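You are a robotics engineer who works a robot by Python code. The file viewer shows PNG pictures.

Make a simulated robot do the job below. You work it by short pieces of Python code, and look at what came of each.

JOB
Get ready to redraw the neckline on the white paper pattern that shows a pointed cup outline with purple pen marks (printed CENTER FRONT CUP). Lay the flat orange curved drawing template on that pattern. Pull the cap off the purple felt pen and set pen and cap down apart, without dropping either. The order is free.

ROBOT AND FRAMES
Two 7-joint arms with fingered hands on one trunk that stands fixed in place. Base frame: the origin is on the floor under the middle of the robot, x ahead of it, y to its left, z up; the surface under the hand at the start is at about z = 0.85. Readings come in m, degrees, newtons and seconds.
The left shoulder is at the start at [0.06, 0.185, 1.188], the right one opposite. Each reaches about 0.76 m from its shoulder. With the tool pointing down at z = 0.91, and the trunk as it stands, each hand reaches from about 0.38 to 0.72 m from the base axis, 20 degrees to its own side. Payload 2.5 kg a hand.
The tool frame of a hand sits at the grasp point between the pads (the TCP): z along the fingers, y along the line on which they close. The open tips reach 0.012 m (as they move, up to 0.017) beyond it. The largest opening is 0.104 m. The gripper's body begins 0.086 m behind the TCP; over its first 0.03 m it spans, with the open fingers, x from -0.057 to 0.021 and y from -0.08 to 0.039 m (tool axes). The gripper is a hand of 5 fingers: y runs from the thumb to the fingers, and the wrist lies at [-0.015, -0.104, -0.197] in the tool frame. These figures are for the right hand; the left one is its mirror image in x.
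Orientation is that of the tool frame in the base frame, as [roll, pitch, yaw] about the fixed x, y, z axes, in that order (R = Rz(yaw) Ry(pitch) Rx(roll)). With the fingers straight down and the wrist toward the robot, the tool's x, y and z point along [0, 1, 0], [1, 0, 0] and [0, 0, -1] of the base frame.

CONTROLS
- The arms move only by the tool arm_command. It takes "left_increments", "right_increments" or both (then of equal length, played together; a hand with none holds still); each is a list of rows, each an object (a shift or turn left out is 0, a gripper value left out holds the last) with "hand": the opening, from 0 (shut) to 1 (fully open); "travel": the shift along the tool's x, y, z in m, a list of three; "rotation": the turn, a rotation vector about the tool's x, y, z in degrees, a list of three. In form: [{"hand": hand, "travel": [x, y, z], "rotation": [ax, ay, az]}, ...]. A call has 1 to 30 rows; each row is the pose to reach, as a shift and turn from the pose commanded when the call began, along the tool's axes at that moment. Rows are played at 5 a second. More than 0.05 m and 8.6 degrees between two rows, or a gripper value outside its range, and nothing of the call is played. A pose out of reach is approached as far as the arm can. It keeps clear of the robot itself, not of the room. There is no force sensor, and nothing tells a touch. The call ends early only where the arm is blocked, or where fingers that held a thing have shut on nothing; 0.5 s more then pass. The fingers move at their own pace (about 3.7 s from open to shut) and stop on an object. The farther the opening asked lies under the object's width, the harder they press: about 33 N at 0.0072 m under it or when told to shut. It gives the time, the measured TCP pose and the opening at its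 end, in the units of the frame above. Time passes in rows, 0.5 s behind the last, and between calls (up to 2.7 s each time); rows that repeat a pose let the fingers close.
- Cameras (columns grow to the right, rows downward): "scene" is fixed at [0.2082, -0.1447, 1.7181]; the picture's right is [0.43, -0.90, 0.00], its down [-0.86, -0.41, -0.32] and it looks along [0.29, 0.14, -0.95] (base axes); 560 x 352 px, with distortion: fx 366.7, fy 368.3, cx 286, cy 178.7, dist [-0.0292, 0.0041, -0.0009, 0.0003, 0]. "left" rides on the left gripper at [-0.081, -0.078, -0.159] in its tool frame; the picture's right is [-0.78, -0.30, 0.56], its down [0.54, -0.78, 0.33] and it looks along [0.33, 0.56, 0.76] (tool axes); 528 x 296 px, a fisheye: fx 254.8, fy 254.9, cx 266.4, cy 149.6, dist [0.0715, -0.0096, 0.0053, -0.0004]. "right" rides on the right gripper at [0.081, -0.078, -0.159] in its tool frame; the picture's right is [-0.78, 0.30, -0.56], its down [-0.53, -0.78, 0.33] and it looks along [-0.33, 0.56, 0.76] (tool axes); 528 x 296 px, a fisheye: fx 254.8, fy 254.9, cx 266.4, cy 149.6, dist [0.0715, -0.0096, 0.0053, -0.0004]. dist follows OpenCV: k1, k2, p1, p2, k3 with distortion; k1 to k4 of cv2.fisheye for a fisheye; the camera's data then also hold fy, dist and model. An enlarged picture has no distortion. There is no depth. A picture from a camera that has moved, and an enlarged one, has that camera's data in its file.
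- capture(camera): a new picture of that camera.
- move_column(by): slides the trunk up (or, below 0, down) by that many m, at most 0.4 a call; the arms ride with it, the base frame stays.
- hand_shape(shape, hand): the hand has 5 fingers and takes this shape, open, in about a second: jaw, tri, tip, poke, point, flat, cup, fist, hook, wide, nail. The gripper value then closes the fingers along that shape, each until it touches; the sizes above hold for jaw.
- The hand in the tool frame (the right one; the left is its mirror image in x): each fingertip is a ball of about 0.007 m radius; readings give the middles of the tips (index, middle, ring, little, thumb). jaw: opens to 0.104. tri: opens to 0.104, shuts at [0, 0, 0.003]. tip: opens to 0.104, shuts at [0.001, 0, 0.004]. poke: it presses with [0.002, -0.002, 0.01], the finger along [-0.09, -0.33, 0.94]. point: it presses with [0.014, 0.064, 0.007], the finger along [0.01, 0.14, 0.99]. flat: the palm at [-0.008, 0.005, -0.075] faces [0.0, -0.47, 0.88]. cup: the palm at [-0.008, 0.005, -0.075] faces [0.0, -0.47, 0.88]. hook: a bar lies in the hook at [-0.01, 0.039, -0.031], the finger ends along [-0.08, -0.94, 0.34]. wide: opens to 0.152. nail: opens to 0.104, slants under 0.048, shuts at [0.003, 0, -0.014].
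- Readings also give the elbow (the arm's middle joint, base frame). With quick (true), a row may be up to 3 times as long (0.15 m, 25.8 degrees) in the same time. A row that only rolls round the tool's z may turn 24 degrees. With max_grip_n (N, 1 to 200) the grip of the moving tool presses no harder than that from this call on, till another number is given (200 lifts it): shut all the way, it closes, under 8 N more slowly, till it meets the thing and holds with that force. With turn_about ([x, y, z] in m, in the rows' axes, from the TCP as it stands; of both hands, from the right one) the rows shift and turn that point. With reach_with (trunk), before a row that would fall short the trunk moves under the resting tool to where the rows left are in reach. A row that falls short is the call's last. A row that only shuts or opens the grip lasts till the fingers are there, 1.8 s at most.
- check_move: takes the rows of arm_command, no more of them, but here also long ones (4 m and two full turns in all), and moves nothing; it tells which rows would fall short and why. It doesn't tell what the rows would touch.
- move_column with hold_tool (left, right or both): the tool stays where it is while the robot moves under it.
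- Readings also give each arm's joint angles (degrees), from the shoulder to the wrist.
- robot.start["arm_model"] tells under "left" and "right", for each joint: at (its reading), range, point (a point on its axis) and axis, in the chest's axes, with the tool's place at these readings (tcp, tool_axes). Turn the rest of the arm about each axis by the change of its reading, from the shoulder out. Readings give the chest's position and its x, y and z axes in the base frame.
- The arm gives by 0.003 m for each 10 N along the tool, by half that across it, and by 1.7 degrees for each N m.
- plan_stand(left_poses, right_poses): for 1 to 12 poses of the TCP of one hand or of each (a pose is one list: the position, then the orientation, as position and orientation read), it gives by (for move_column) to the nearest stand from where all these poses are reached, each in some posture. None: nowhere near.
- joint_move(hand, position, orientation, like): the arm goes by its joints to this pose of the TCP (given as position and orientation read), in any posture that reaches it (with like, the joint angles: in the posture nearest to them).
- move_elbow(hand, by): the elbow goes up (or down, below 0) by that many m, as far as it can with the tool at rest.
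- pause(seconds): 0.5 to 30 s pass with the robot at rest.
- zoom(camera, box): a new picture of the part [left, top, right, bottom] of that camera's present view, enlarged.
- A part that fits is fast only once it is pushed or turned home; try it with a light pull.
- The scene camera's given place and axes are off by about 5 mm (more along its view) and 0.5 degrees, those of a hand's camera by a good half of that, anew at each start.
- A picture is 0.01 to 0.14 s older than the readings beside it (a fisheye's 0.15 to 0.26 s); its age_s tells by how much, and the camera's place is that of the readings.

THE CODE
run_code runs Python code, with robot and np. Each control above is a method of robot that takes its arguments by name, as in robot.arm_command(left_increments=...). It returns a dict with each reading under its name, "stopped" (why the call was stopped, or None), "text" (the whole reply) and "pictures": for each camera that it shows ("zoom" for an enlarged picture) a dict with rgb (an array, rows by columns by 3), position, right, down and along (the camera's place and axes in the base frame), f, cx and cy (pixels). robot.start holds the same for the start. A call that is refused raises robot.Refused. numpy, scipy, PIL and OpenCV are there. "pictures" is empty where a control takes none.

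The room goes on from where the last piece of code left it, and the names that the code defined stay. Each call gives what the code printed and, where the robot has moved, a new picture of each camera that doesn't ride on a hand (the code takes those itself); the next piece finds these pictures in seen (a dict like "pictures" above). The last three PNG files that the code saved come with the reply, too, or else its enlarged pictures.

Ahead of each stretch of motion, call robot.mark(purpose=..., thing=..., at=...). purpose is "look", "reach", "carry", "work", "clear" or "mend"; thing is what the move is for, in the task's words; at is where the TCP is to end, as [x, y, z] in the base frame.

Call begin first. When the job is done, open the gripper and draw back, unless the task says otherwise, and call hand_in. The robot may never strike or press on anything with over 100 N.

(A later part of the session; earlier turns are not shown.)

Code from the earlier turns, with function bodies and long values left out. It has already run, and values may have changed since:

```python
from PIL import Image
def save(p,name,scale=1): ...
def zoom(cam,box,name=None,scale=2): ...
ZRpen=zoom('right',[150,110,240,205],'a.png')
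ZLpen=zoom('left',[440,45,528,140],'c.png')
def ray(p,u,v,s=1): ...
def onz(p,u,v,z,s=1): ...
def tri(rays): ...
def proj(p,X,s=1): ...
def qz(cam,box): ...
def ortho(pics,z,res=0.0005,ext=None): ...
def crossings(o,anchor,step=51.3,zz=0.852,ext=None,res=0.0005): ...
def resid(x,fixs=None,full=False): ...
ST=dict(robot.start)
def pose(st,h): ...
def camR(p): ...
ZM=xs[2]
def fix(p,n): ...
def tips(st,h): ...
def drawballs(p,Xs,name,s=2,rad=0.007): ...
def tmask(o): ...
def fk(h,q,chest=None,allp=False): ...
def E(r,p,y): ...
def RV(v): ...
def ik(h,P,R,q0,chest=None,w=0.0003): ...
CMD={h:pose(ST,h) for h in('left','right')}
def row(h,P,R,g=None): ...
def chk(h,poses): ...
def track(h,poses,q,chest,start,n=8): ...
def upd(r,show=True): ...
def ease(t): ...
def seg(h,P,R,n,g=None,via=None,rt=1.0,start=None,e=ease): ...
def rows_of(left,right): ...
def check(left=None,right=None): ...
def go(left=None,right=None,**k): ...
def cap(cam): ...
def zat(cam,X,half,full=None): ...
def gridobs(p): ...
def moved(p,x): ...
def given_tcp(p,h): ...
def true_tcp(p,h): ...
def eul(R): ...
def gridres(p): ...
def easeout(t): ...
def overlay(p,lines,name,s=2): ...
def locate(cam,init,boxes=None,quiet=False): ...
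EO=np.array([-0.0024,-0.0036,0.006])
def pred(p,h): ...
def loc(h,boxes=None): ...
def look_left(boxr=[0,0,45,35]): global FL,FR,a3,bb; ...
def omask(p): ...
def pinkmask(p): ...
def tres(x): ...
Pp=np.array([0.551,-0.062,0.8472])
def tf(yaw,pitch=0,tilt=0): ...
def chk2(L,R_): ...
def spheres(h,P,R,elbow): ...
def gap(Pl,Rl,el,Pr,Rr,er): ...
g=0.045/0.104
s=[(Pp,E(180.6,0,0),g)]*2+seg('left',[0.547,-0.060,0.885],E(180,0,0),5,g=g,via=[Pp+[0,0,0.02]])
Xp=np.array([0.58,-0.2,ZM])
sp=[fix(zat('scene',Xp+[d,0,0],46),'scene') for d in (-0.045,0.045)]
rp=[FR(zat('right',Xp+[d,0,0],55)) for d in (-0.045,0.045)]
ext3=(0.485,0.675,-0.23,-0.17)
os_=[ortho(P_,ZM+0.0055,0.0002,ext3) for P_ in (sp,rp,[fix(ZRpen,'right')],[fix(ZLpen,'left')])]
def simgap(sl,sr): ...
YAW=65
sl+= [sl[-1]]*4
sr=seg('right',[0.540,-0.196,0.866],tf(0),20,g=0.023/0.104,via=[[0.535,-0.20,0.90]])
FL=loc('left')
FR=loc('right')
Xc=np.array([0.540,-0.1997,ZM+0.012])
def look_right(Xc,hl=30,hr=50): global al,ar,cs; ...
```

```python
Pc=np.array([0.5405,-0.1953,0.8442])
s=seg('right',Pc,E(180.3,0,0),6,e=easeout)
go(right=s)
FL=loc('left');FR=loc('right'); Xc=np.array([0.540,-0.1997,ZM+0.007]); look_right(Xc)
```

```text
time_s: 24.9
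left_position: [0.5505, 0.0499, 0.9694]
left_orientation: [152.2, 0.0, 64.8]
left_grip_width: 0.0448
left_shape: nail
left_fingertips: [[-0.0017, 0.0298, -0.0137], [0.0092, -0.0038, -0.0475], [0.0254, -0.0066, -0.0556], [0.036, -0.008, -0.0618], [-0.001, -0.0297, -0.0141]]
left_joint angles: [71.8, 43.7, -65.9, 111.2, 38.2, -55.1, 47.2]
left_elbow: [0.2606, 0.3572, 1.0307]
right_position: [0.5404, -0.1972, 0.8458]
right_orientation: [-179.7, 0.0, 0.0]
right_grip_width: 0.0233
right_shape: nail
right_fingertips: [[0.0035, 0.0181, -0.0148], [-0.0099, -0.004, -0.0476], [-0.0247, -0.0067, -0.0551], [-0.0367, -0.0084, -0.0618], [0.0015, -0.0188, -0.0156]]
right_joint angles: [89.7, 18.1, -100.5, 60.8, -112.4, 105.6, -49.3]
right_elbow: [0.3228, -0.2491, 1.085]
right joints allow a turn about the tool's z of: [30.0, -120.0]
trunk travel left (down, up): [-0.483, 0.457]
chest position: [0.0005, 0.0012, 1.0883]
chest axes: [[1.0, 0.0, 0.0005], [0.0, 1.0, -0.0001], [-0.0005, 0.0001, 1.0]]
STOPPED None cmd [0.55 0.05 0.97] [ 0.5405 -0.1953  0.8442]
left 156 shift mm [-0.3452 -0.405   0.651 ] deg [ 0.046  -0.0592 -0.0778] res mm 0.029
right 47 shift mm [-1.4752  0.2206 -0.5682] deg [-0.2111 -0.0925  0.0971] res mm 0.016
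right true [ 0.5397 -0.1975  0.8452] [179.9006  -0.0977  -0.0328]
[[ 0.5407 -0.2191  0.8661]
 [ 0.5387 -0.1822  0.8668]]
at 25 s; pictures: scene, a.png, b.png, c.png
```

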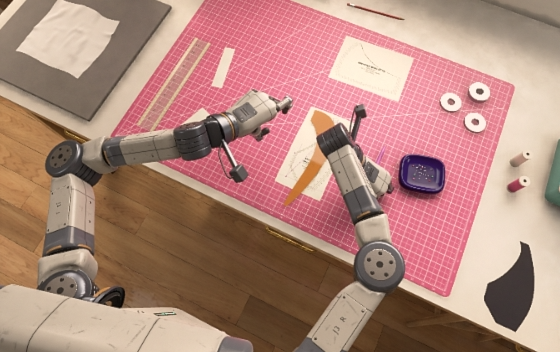

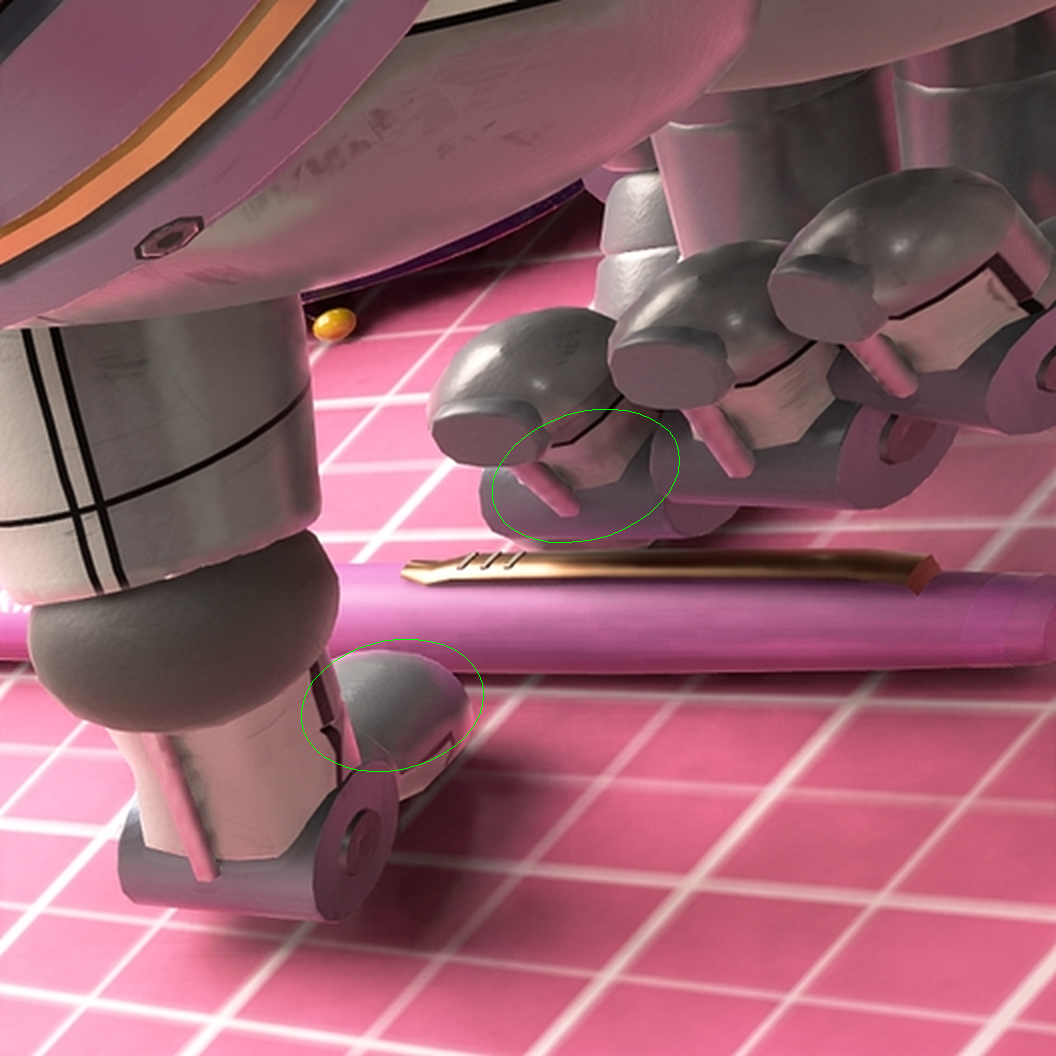

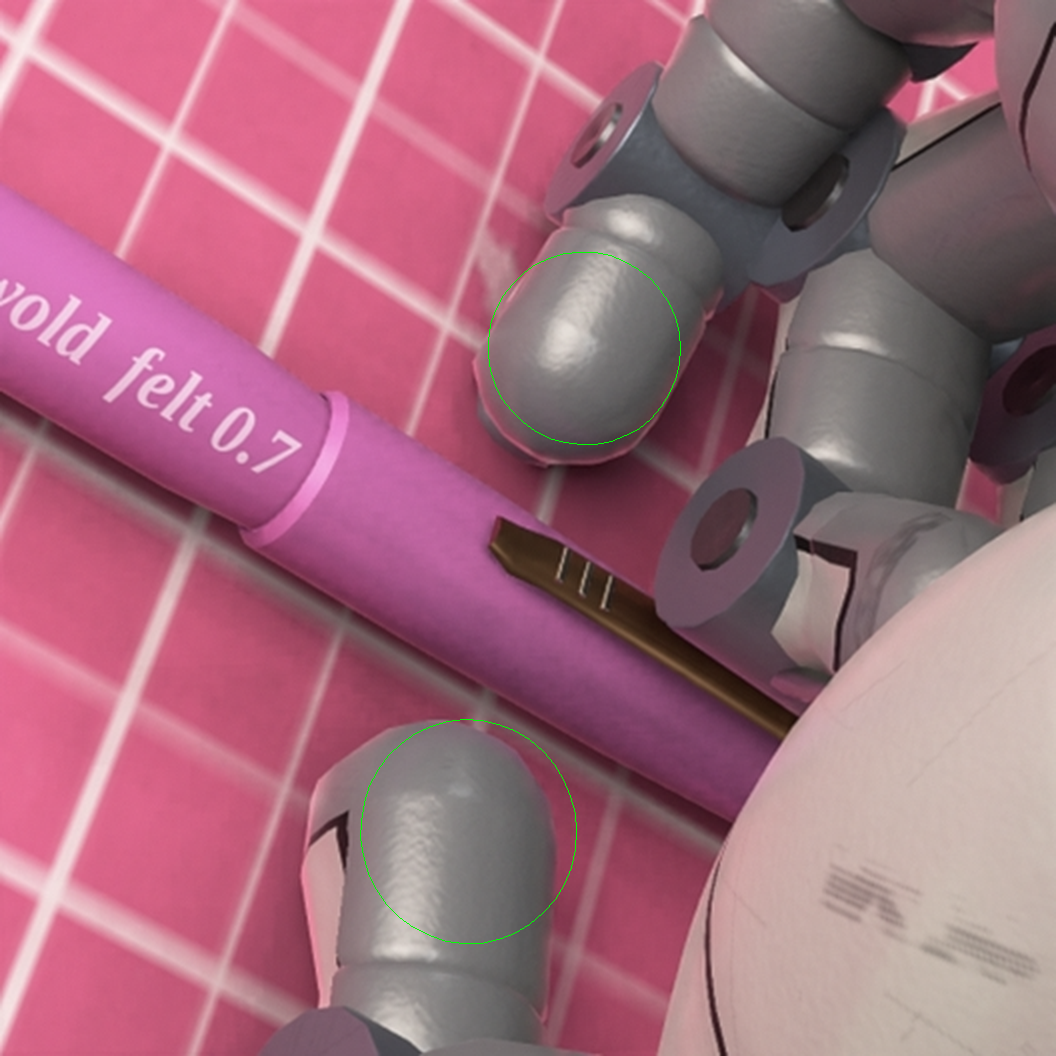

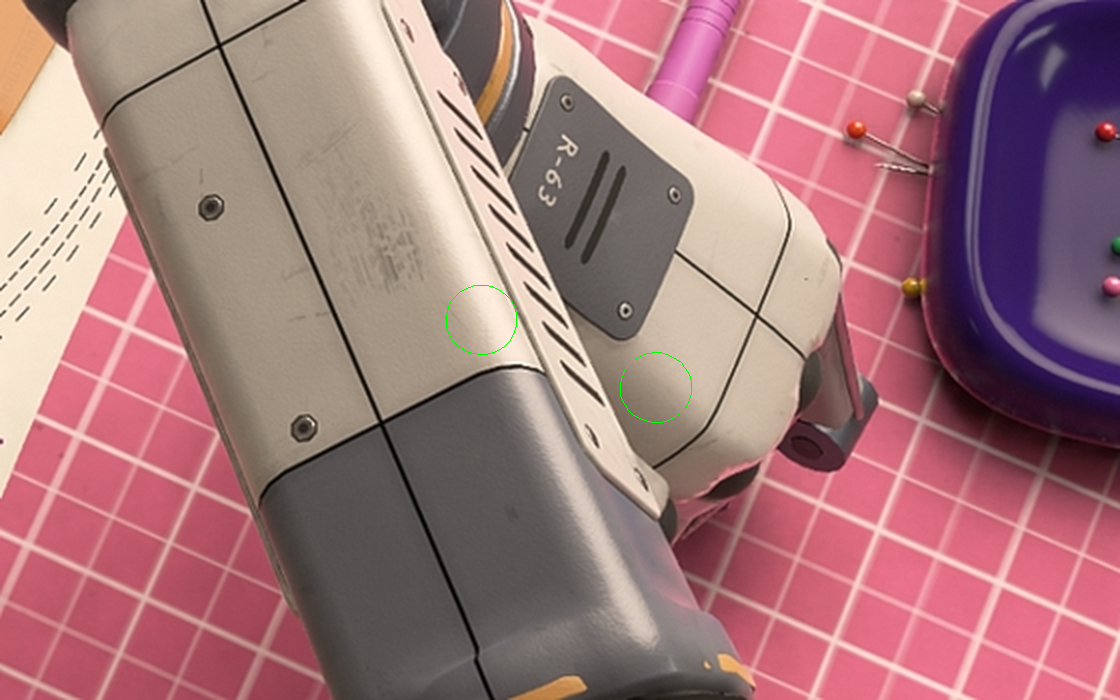

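```python
Pc=np.array([0.5405,-0.1953,0.844]); Rc_=E(180,0,0)
go(right=[(Pc,Rc_,0.0)]*4,max_grip_n=5)
FL=loc('left');FR=loc('right'); look_right(Xc)
```

```text
time_s: 26.2
left_position: [0.5505, 0.0498, 0.9694]
left_orientation: [152.2, 0.0, 65.0]
left_grip_width: 0.0448
left_shape: nail
left_fingertips: [[-0.0017, 0.0298, -0.0137], [0.0092, -0.0038, -0.0475], [0.0254, -0.0066, -0.0556], [0.036, -0.008, -0.0618], [-0.001, -0.0297, -0.0141]]
left_joint angles: [71.8, 43.7, -65.9, 111.2, 38.2, -55.1, 47.2]
left_elbow: [0.2606, 0.3572, 1.0307]
right_position: [0.5403, -0.1977, 0.8463]
right_orientation: [-179.9, -0.2, -0.1]
right_grip_width: 0.011
right_shape: nail
right_fingertips: [[0.0046, 0.0077, -0.0143], [-0.0099, -0.004, -0.0476], [-0.0247, -0.0067, -0.0551], [-0.0367, -0.0084, -0.0618], [0.0015, -0.0173, -0.0158]]
right_joint angles: [89.7, 18.2, -100.5, 61.0, -112.6, 105.7, -48.9]
right_elbow: [0.3227, -0.2507, 1.0867]
right joints allow a turn about the tool's z of: [30.0, -120.0]
trunk travel left (down, up): [-0.483, 0.457]
chest position: [0.0006, 0.0011, 1.0882]
chest axes: [[1.0, 0.0, 0.0004], [0.0, 1.0, 0.0], [-0.0004, 0.0, 1.0]]
STOPPED None cmd [0.55 0.05 0.97] [ 0.5405 -0.1953  0.844 ]
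left 158 shift mm [-0.5995 -0.278   0.6444] deg [ 0.0278 -0.076  -0.084 ] res mm 0.033
right 48 shift mm [-1.2886 -1.0722  0.0505] deg [-0.0159 -0.0648 -0.0012] res mm 0.012
right true [ 0.5394 -0.198   0.8458] [179.9693  -0.2341  -0.2211]
[[ 0.5416 -0.2093  0.8661]
 [ 0.5385 -0.1843  0.8676]]
at 26 s; pictures: scene, a.png, b.png, c.png
```

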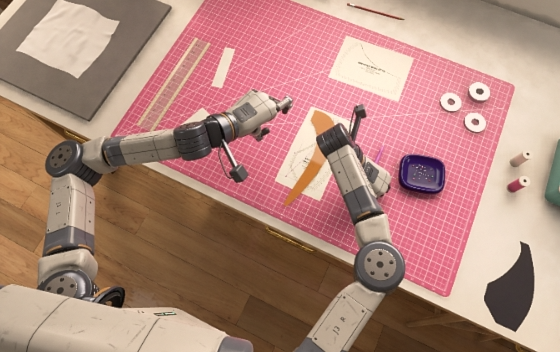

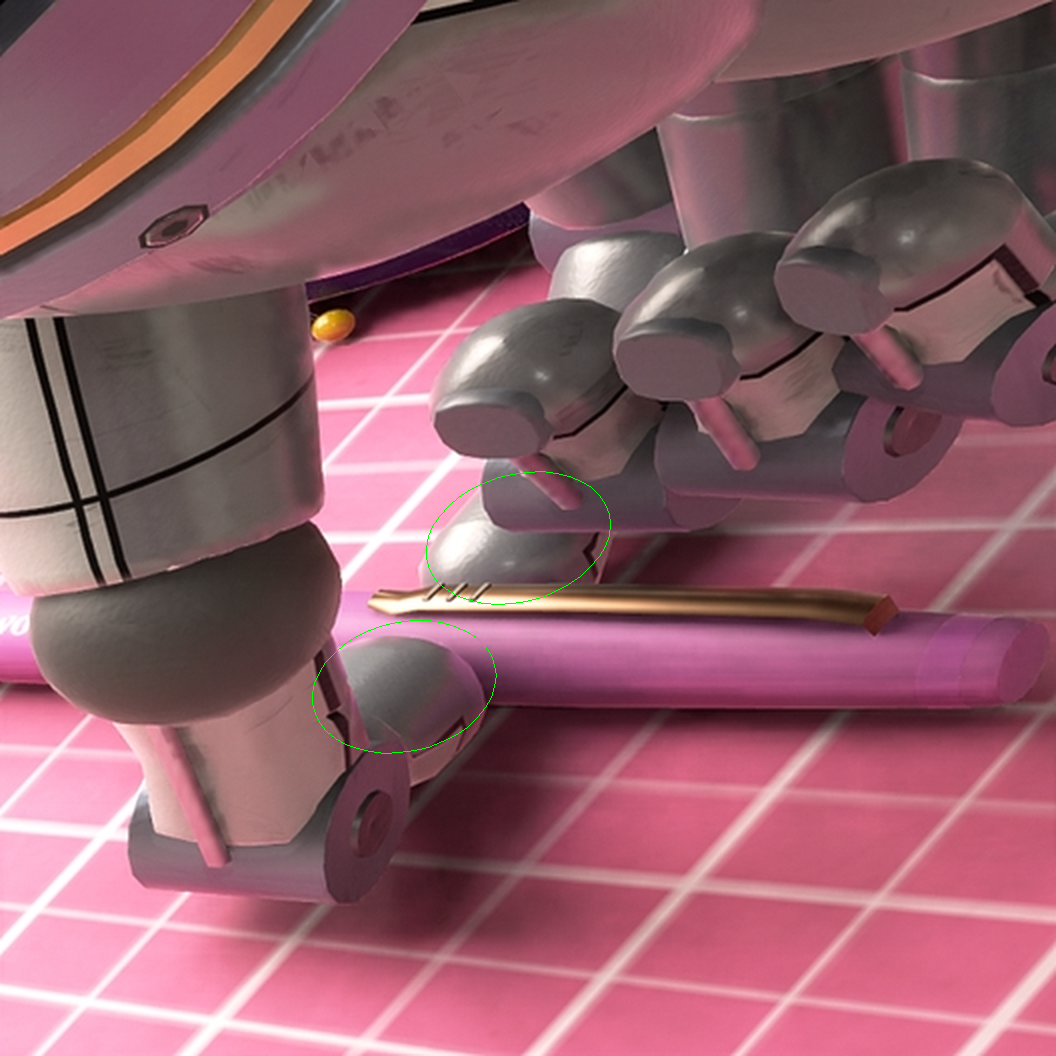

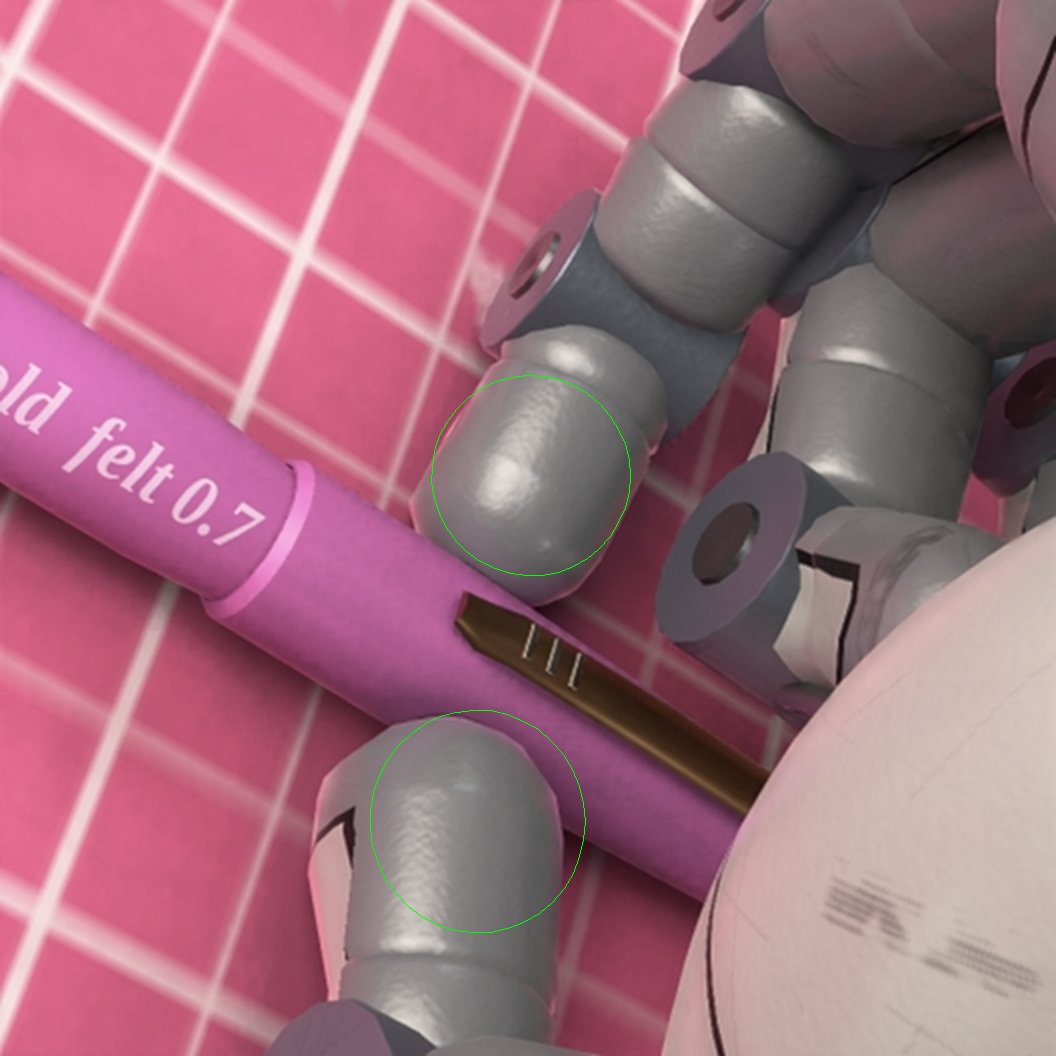

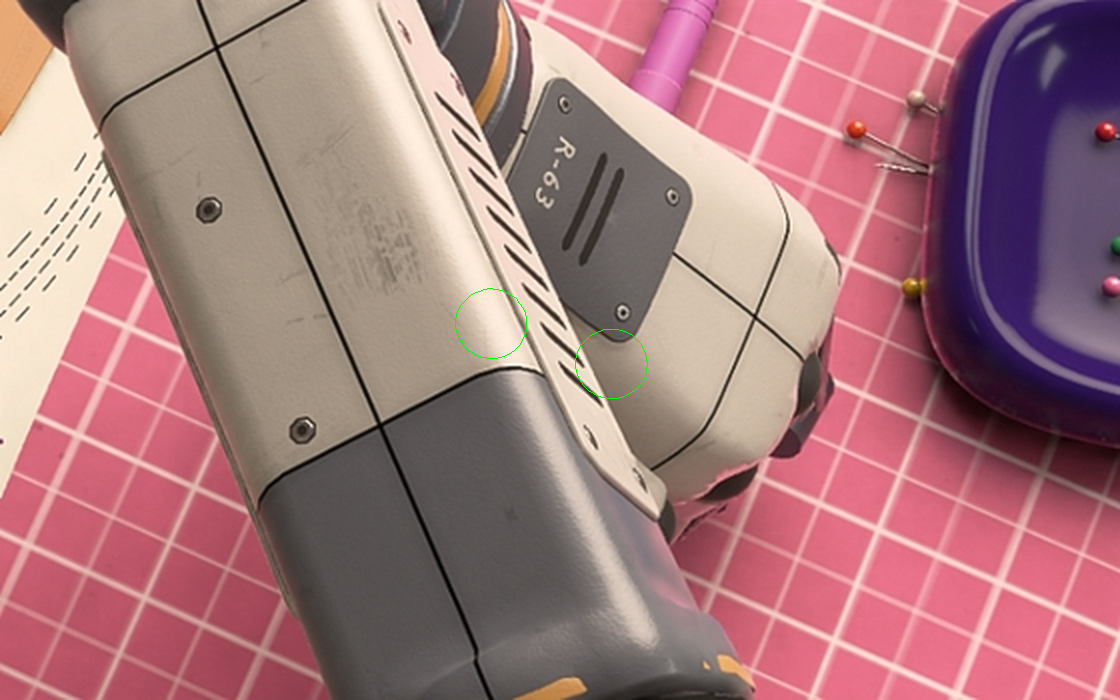

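```python
robot.mark(purpose='carry',thing='purple felt pen',at=[0.52,-0.16,0.92])
go(right=[(Pc+[0,0,d],Rc_,0.0) for d in (0.0005,0.002,0.007,0.013,0.016)],max_grip_n=12)
FL=loc('left');FR=loc('right'); look_right(np.array([0.575,-0.196,ZM+0.018]),60,110)
```

```text
time_s: 28.0
left_position: [0.5508, 0.0498, 0.9694]
left_orientation: [152.2, 0.0, 64.9]
left_grip_width: 0.0448
left_shape: nail
left_fingertips: [[-0.0017, 0.0298, -0.0137], [0.0092, -0.0038, -0.0475], [0.0254, -0.0066, -0.0556], [0.036, -0.008, -0.0618], [-0.001, -0.0297, -0.0141]]
left_joint angles: [71.9, 43.7, -65.9, 111.2, 38.4, -55.1, 47.1]
left_elbow: [0.2606, 0.3572, 1.0307]
right_position: [0.5398, -0.1951, 0.861]
right_orientation: [-179.7, -0.1, 0.0]
right_grip_width: 0.0029
right_shape: nail
right_fingertips: [[0.0061, 0.008, -0.0135], [-0.0086, -0.0019, -0.0591], [-0.0251, -0.005, -0.0649], [-0.0373, -0.0049, -0.0714], [0.0028, -0.0129, -0.0154]]
right_joint angles: [93.0, 18.1, -103.1, 61.7, -108.9, 105.7, -49.1]
right_elbow: [0.3203, -0.2517, 1.0973]
right joints allow a turn about the tool's z of: [30.0, -120.0]
trunk travel left (down, up): [-0.483, 0.457]
chest position: [-0.0004, 0.0001, 1.0874]
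chest axes: [[1.0, 0.0, 0.0], [0.0, 1.0, 0.0], [0.0, 0.0, 1.0]]
STOPPED None cmd [0.55 0.05 0.97] [ 0.5405 -0.1953  0.86  ]
left 167 shift mm [-0.5612 -0.2901  0.1254] deg [ 0.0373 -0.0359 -0.0807] res mm 0.03
right 54 shift mm [-0.8036 -1.4882 -0.5713] deg [-0.0059 -0.0058 -0.1191] res mm 0.017
right true [ 0.5391 -0.1967  0.8587] [-179.7913   -0.0086   -0.0942]
[[ 0.5428 -0.2084  0.8782]
 [ 0.5395 -0.1875  0.8802]]
at 28 s; pictures: scene, a.png, b.png, c.png
```

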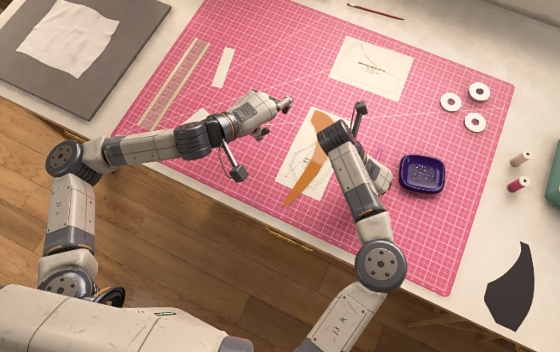

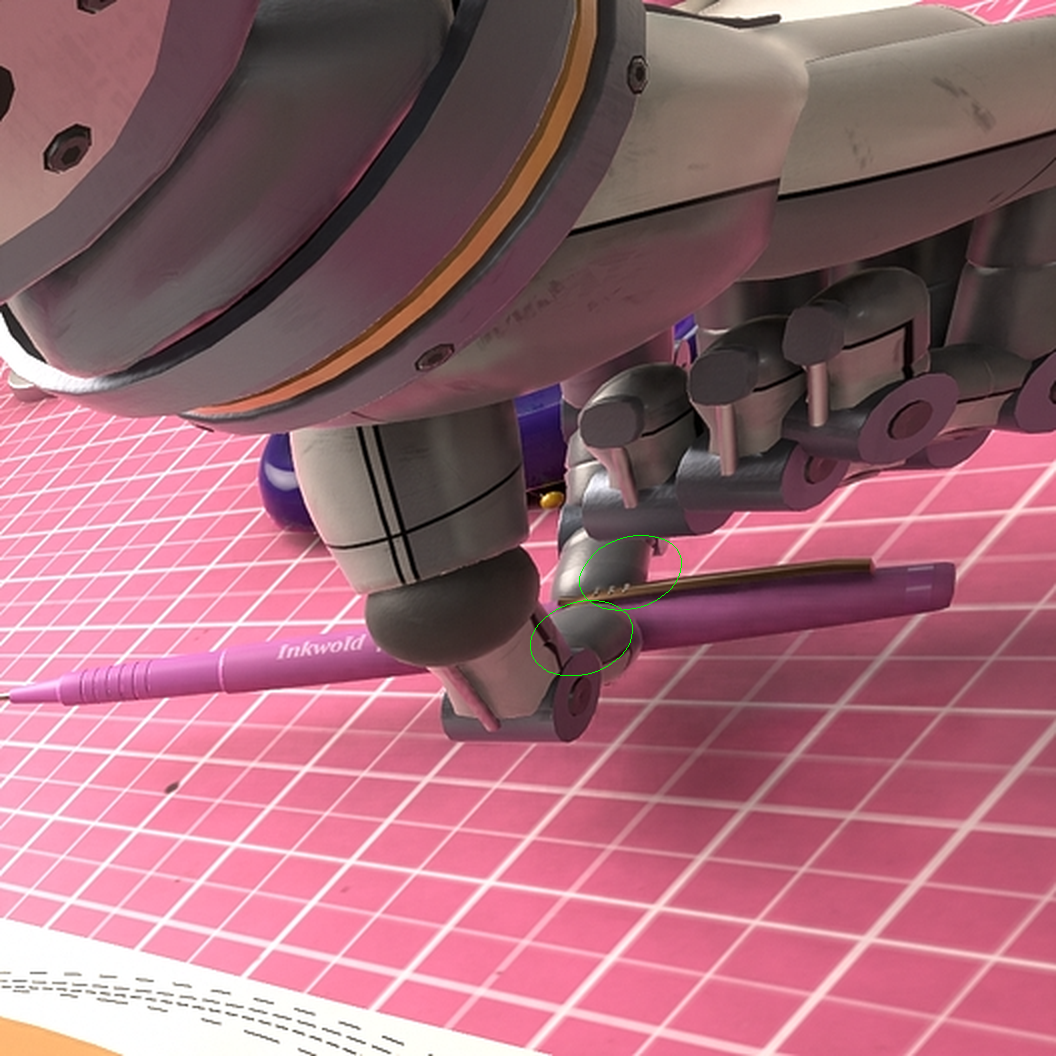

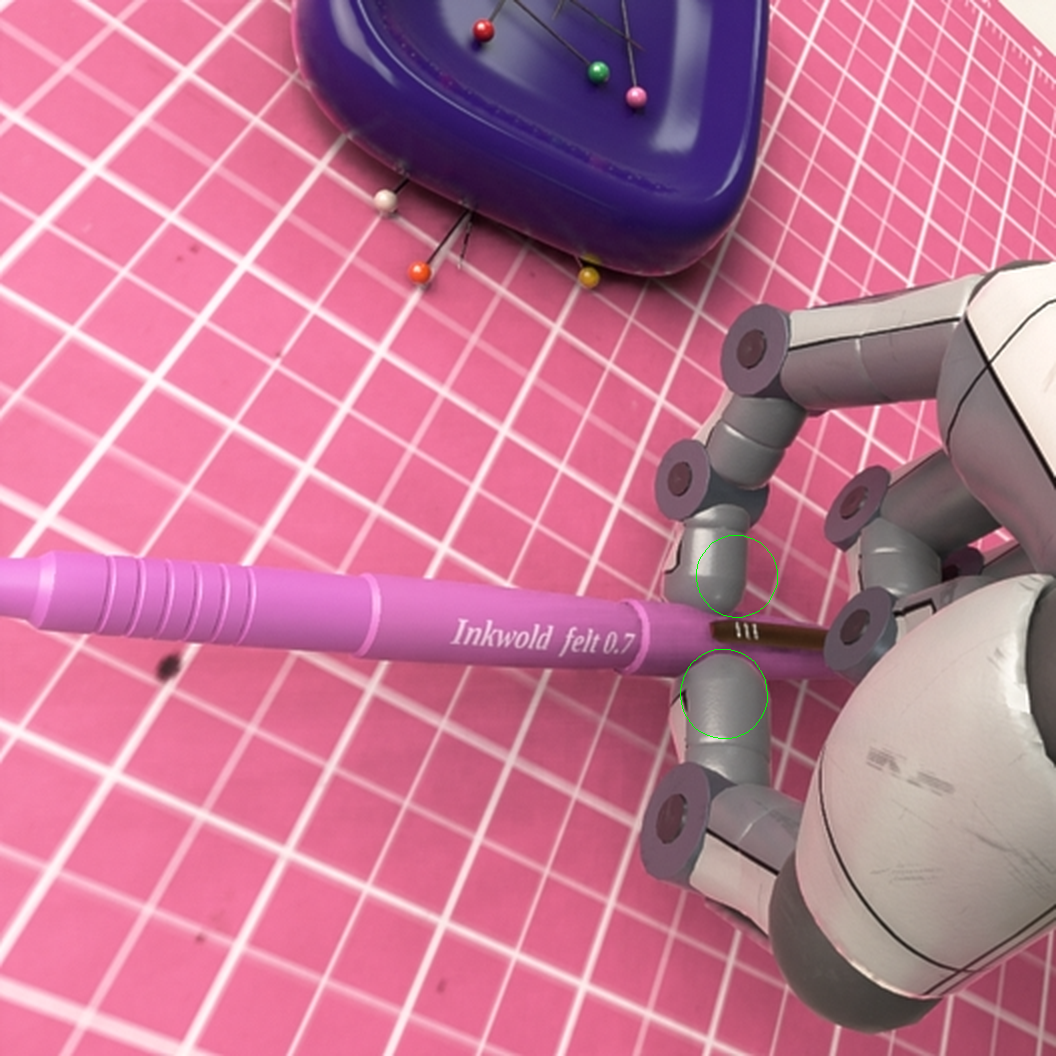

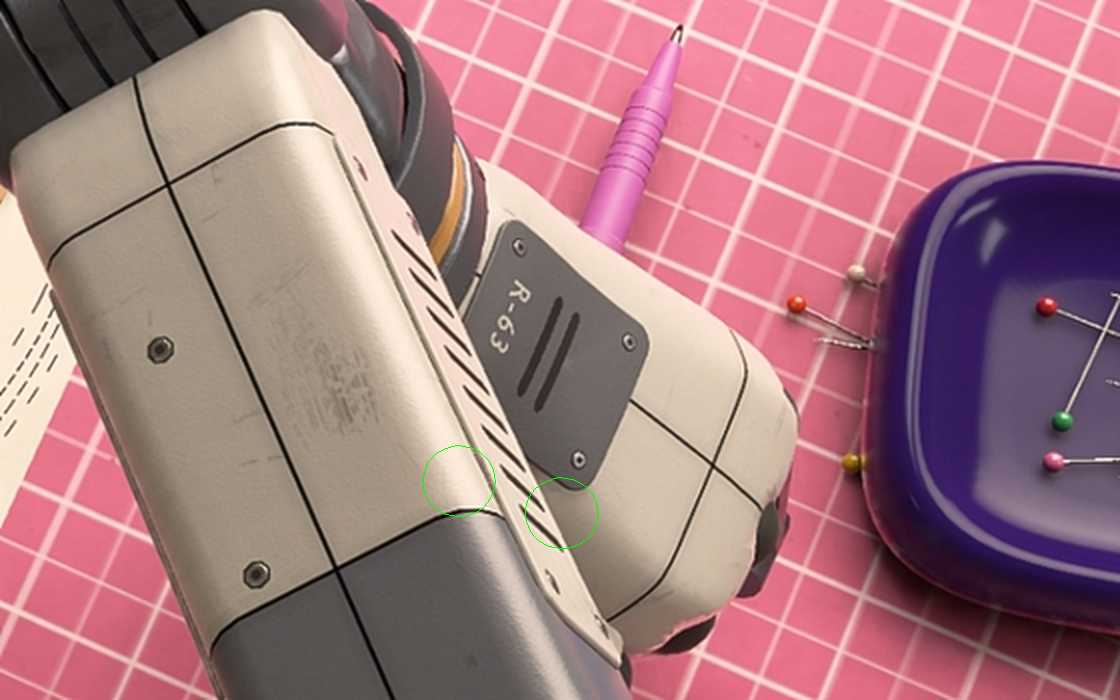

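```python
robot.mark(purpose='mend',thing='purple felt pen',at=[0.5405,-0.1953,0.846])
go(right=[(Pc+[0,0,d],Rc_,0.0) for d in (0.009,0.004,0.0022,0.002)],max_grip_n=5)
FL=loc('left');FR=loc('right'); look_right(np.array([0.575,-0.196,ZM+0.008]),60,110)
```

```text
time_s: 29.3
left_position: [0.5507, 0.0498, 0.9692]
left_orientation: [152.2, 0.0, 64.9]
left_grip_width: 0.0448
left_shape: nail
left_fingertips: [[-0.0017, 0.0298, -0.0137], [0.0092, -0.0038, -0.0475], [0.0254, -0.0066, -0.0556], [0.036, -0.008, -0.0618], [-0.001, -0.0297, -0.0141]]
left_joint angles: [71.9, 43.7, -65.9, 111.2, 38.3, -55.1, 47.1]
left_elbow: [0.2606, 0.3572, 1.0307]
right_position: [0.5401, -0.1952, 0.8485]
right_orientation: [-179.7, -0.1, 0.0]
right_grip_width: 0.0037
right_shape: nail
right_fingertips: [[0.0035, 0.0068, -0.0129], [-0.0085, -0.0013, -0.0584], [-0.0256, -0.0036, -0.0643], [-0.0369, -0.005, -0.0699], [0.0036, -0.0135, -0.0151]]
right_joint angles: [91.6, 17.9, -103.6, 61.3, -109.4, 104.4, -48.4]
right_elbow: [0.3246, -0.2501, 1.0926]
right joints allow a turn about the tool's z of: [30.0, -120.0]
trunk travel left (down, up): [-0.483, 0.457]
chest position: [-0.0005, 0.0001, 1.0874]
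chest axes: [[1.0, 0.0, 0.0001], [0.0, 1.0, 0.0], [-0.0001, 0.0, 1.0]]
STOPPED None cmd [0.55 0.05 0.97] [ 0.5405 -0.1953  0.846 ]
left 158 shift mm [-0.5252 -0.3149  0.7211] deg [ 0.036  -0.0619 -0.0789] res mm 0.029
right 48 shift mm [-0.6335 -0.7418 -0.5207] deg [-0.0508 -0.0935 -0.0281] res mm 0.014
right true [ 0.5391 -0.1969  0.8473] [-179.8489   -0.1052   -0.1112]
[[ 0.5402 -0.2073  0.8662]
 [ 0.5403 -0.187   0.8684]]
at 29 s; pictures: scene, a.png, b.png, c.png
```

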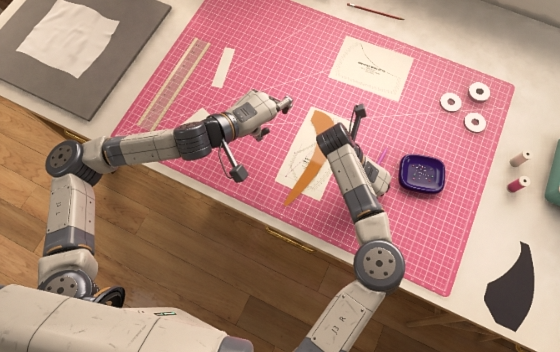

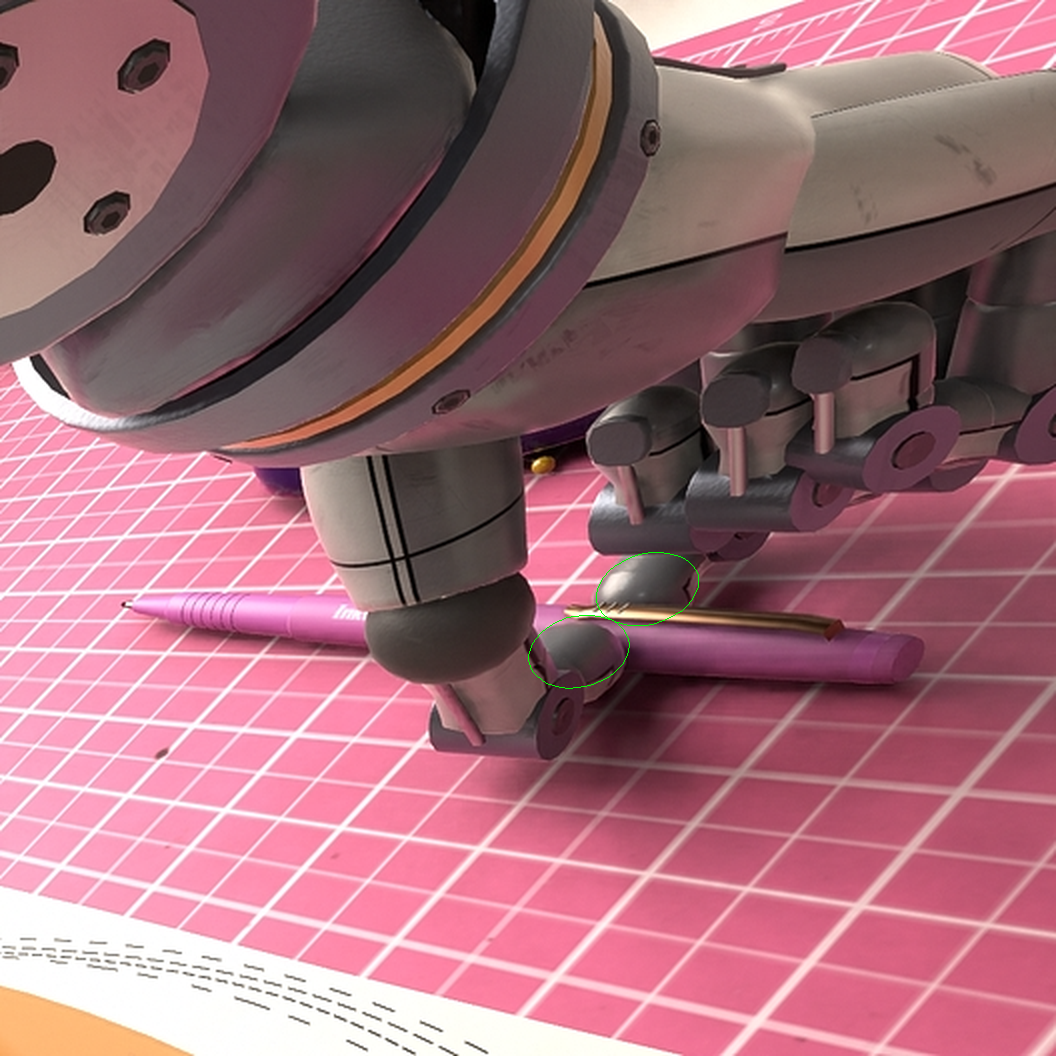

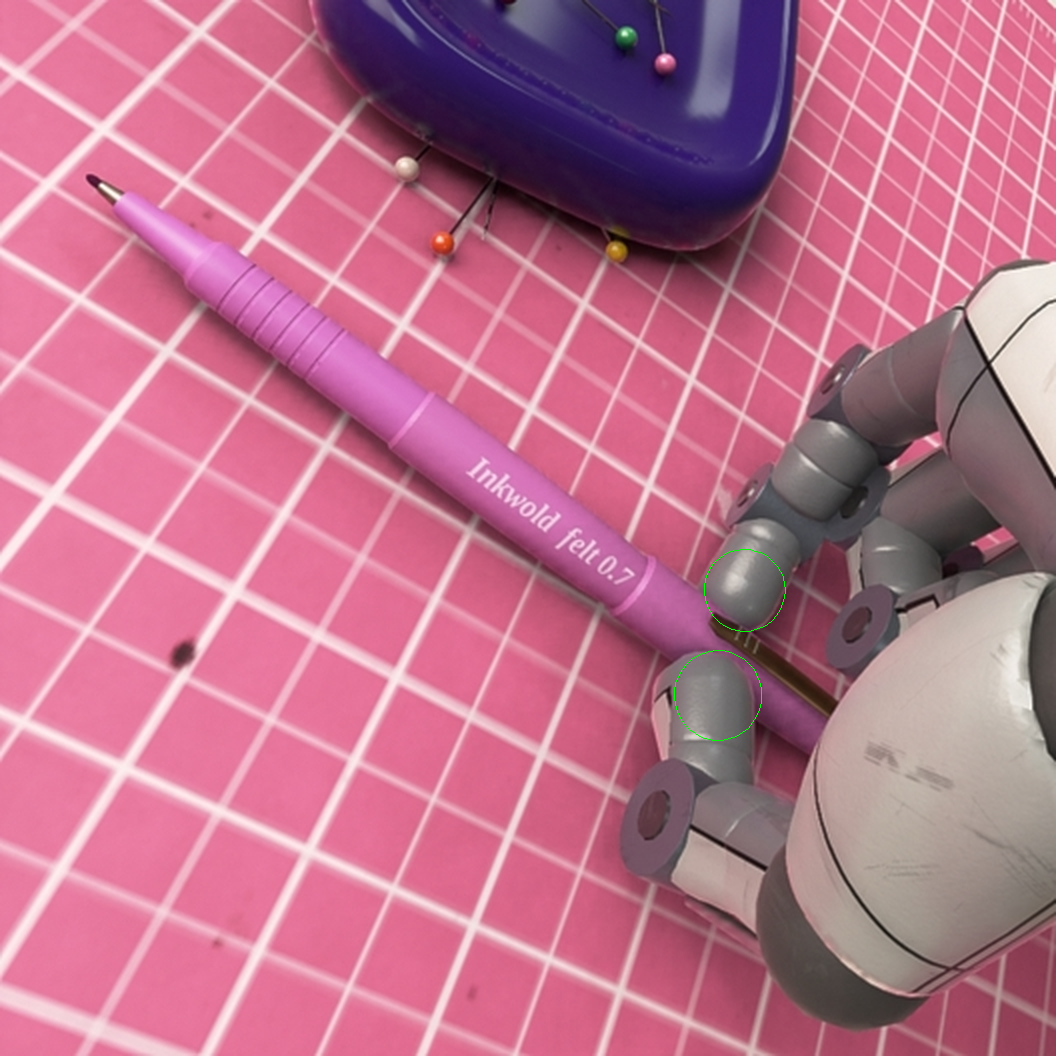

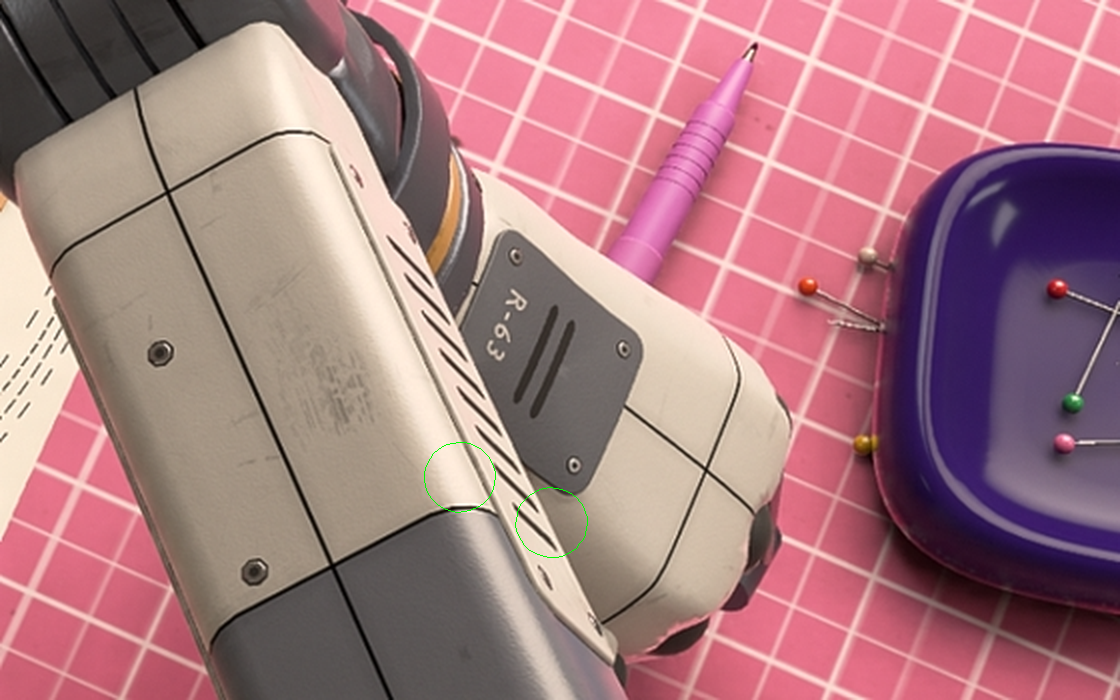

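```python
robot.mark(purpose='mend',thing='purple felt pen (grip anew by its cap)',at=[0.545,-0.194,0.895])
g=0.024/0.104; P1=CMD['right'][0]
s=[(P1+[0,0,0.001],Rc_,g)]*3+seg('right',[0.545,-0.194,0.895],tf(-3),6,g=g,via=[P1+[0,0,0.03]],start=(P1+[0,0,0.001],Rc_))
if check(right=s):
    go(right=s,max_grip_n=200)
    upd(robot.hand_shape(shape='tri',hand='right'))
FL=loc('left');FR=loc('right'); look_right(np.array([0.575,-0.196,ZM+0.015]),60,110)
```

```text
every row is in reach
right fingertips at the last pose, as now bent (base frame): [[0.549, -0.201, 0.908], [0.536, -0.192, 0.953], [0.519, -0.189, 0.96], [0.508, -0.187, 0.965], [0.55, -0.18, 0.91]]
time_s: 32.0
left_position: [0.5507, 0.05, 0.9691]
left_orientation: [152.2, 0.0, 64.9]
left_grip_width: 0.0448
left_shape: nail
left_fingertips: [[-0.0017, 0.0298, -0.0137], [0.0092, -0.0038, -0.0475], [0.0254, -0.0066, -0.0556], [0.036, -0.008, -0.0618], [-0.001, -0.0297, -0.0141]]
left_joint angles: [71.9, 43.7, -65.9, 111.2, 38.4, -55.2, 47.1]
left_elbow: [0.2606, 0.3572, 1.0307]
right_position: [0.5454, -0.1941, 0.8956]
right_orientation: [-179.7, 0.1, -2.9]
right_grip_width: 0.0248
right_shape: nail
right_fingertips: [[0.0022, 0.02, -0.0142], [-0.0093, -0.0046, -0.0469], [-0.0252, -0.0067, -0.0566], [-0.0366, -0.0073, -0.0616], [0.0021, -0.0203, -0.0154]]
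right_joint angles: [100.1, 15.1, -110.0, 57.2, -99.9, 105.7, -49.9]
right_elbow: [0.3239, -0.2347, 1.1255]
right joints allow a turn about the tool's z of: [20.0, -120.0]
trunk travel left (down, up): [-0.483, 0.457]
chest position: [-0.0005, 0.0002, 1.0871]
chest axes: [[1.0, 0.0, 0.0001], [0.0, 1.0, -0.0001], [-0.0001, 0.0001, 1.0]]
STOPPED None cmd [0.55 0.05 0.97] [ 0.545 -0.194  0.895]
time_s: 32.9
left_position: [0.5508, 0.0498, 0.9692]
left_orientation: [152.2, 0.0, 64.9]
left_grip_width: 0.0448
left_shape: nail
left_fingertips: [[-0.0017, 0.0298, -0.0137], [0.0092, -0.0038, -0.0475], [0.0254, -0.0066, -0.0556], [0.036, -0.008, -0.0618], [-0.001, -0.0297, -0.0141]]
left_joint angles: [71.9, 43.7, -65.9, 111.2, 38.4, -55.1, 47.1]
left_elbow: [0.2606, 0.3572, 1.0307]
right_position: [0.5454, -0.1944, 0.8953]
right_orientation: [-179.7, 0.1, -2.9]
right_grip_width: 0.0973
right_shape: tri
right_fingertips: [[0.0074, 0.0559, 0.0047], [-0.0088, 0.0535, 0.0041], [-0.0252, -0.0067, -0.0566], [-0.0366, -0.0073, -0.0616], [0.001, -0.0579, 0.0022]]
right_joint angles: [100.0, 15.1, -109.9, 57.2, -100.0, 105.7, -49.9]
right_elbow: [0.3239, -0.2347, 1.1255]
trunk travel left (down, up): [-0.483, 0.457]
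chest position: [-0.0004, 0.0001, 1.0872]
chest axes: [[1.0, 0.0, 0.0], [0.0, 1.0, 0.0], [0.0, 0.0, 1.0]]
left 180 shift mm [-0.5435 -0.2696  0.651 ] deg [ 0.0302 -0.0732 -0.0842] res mm 0.036
right 82 shift mm [-1.6958 -0.8176  0.401 ] deg [ 0.0112 -0.0482 -0.1005] res mm 0.016
right true [ 0.5437 -0.196   0.8951] [-179.8259    0.0133   -2.8889]
[[ 0.5459 -0.2558  0.8962]
 [ 0.5453 -0.1418  0.899 ]]
at 35 s; pictures: scene, a.png, b.png, c.png
```

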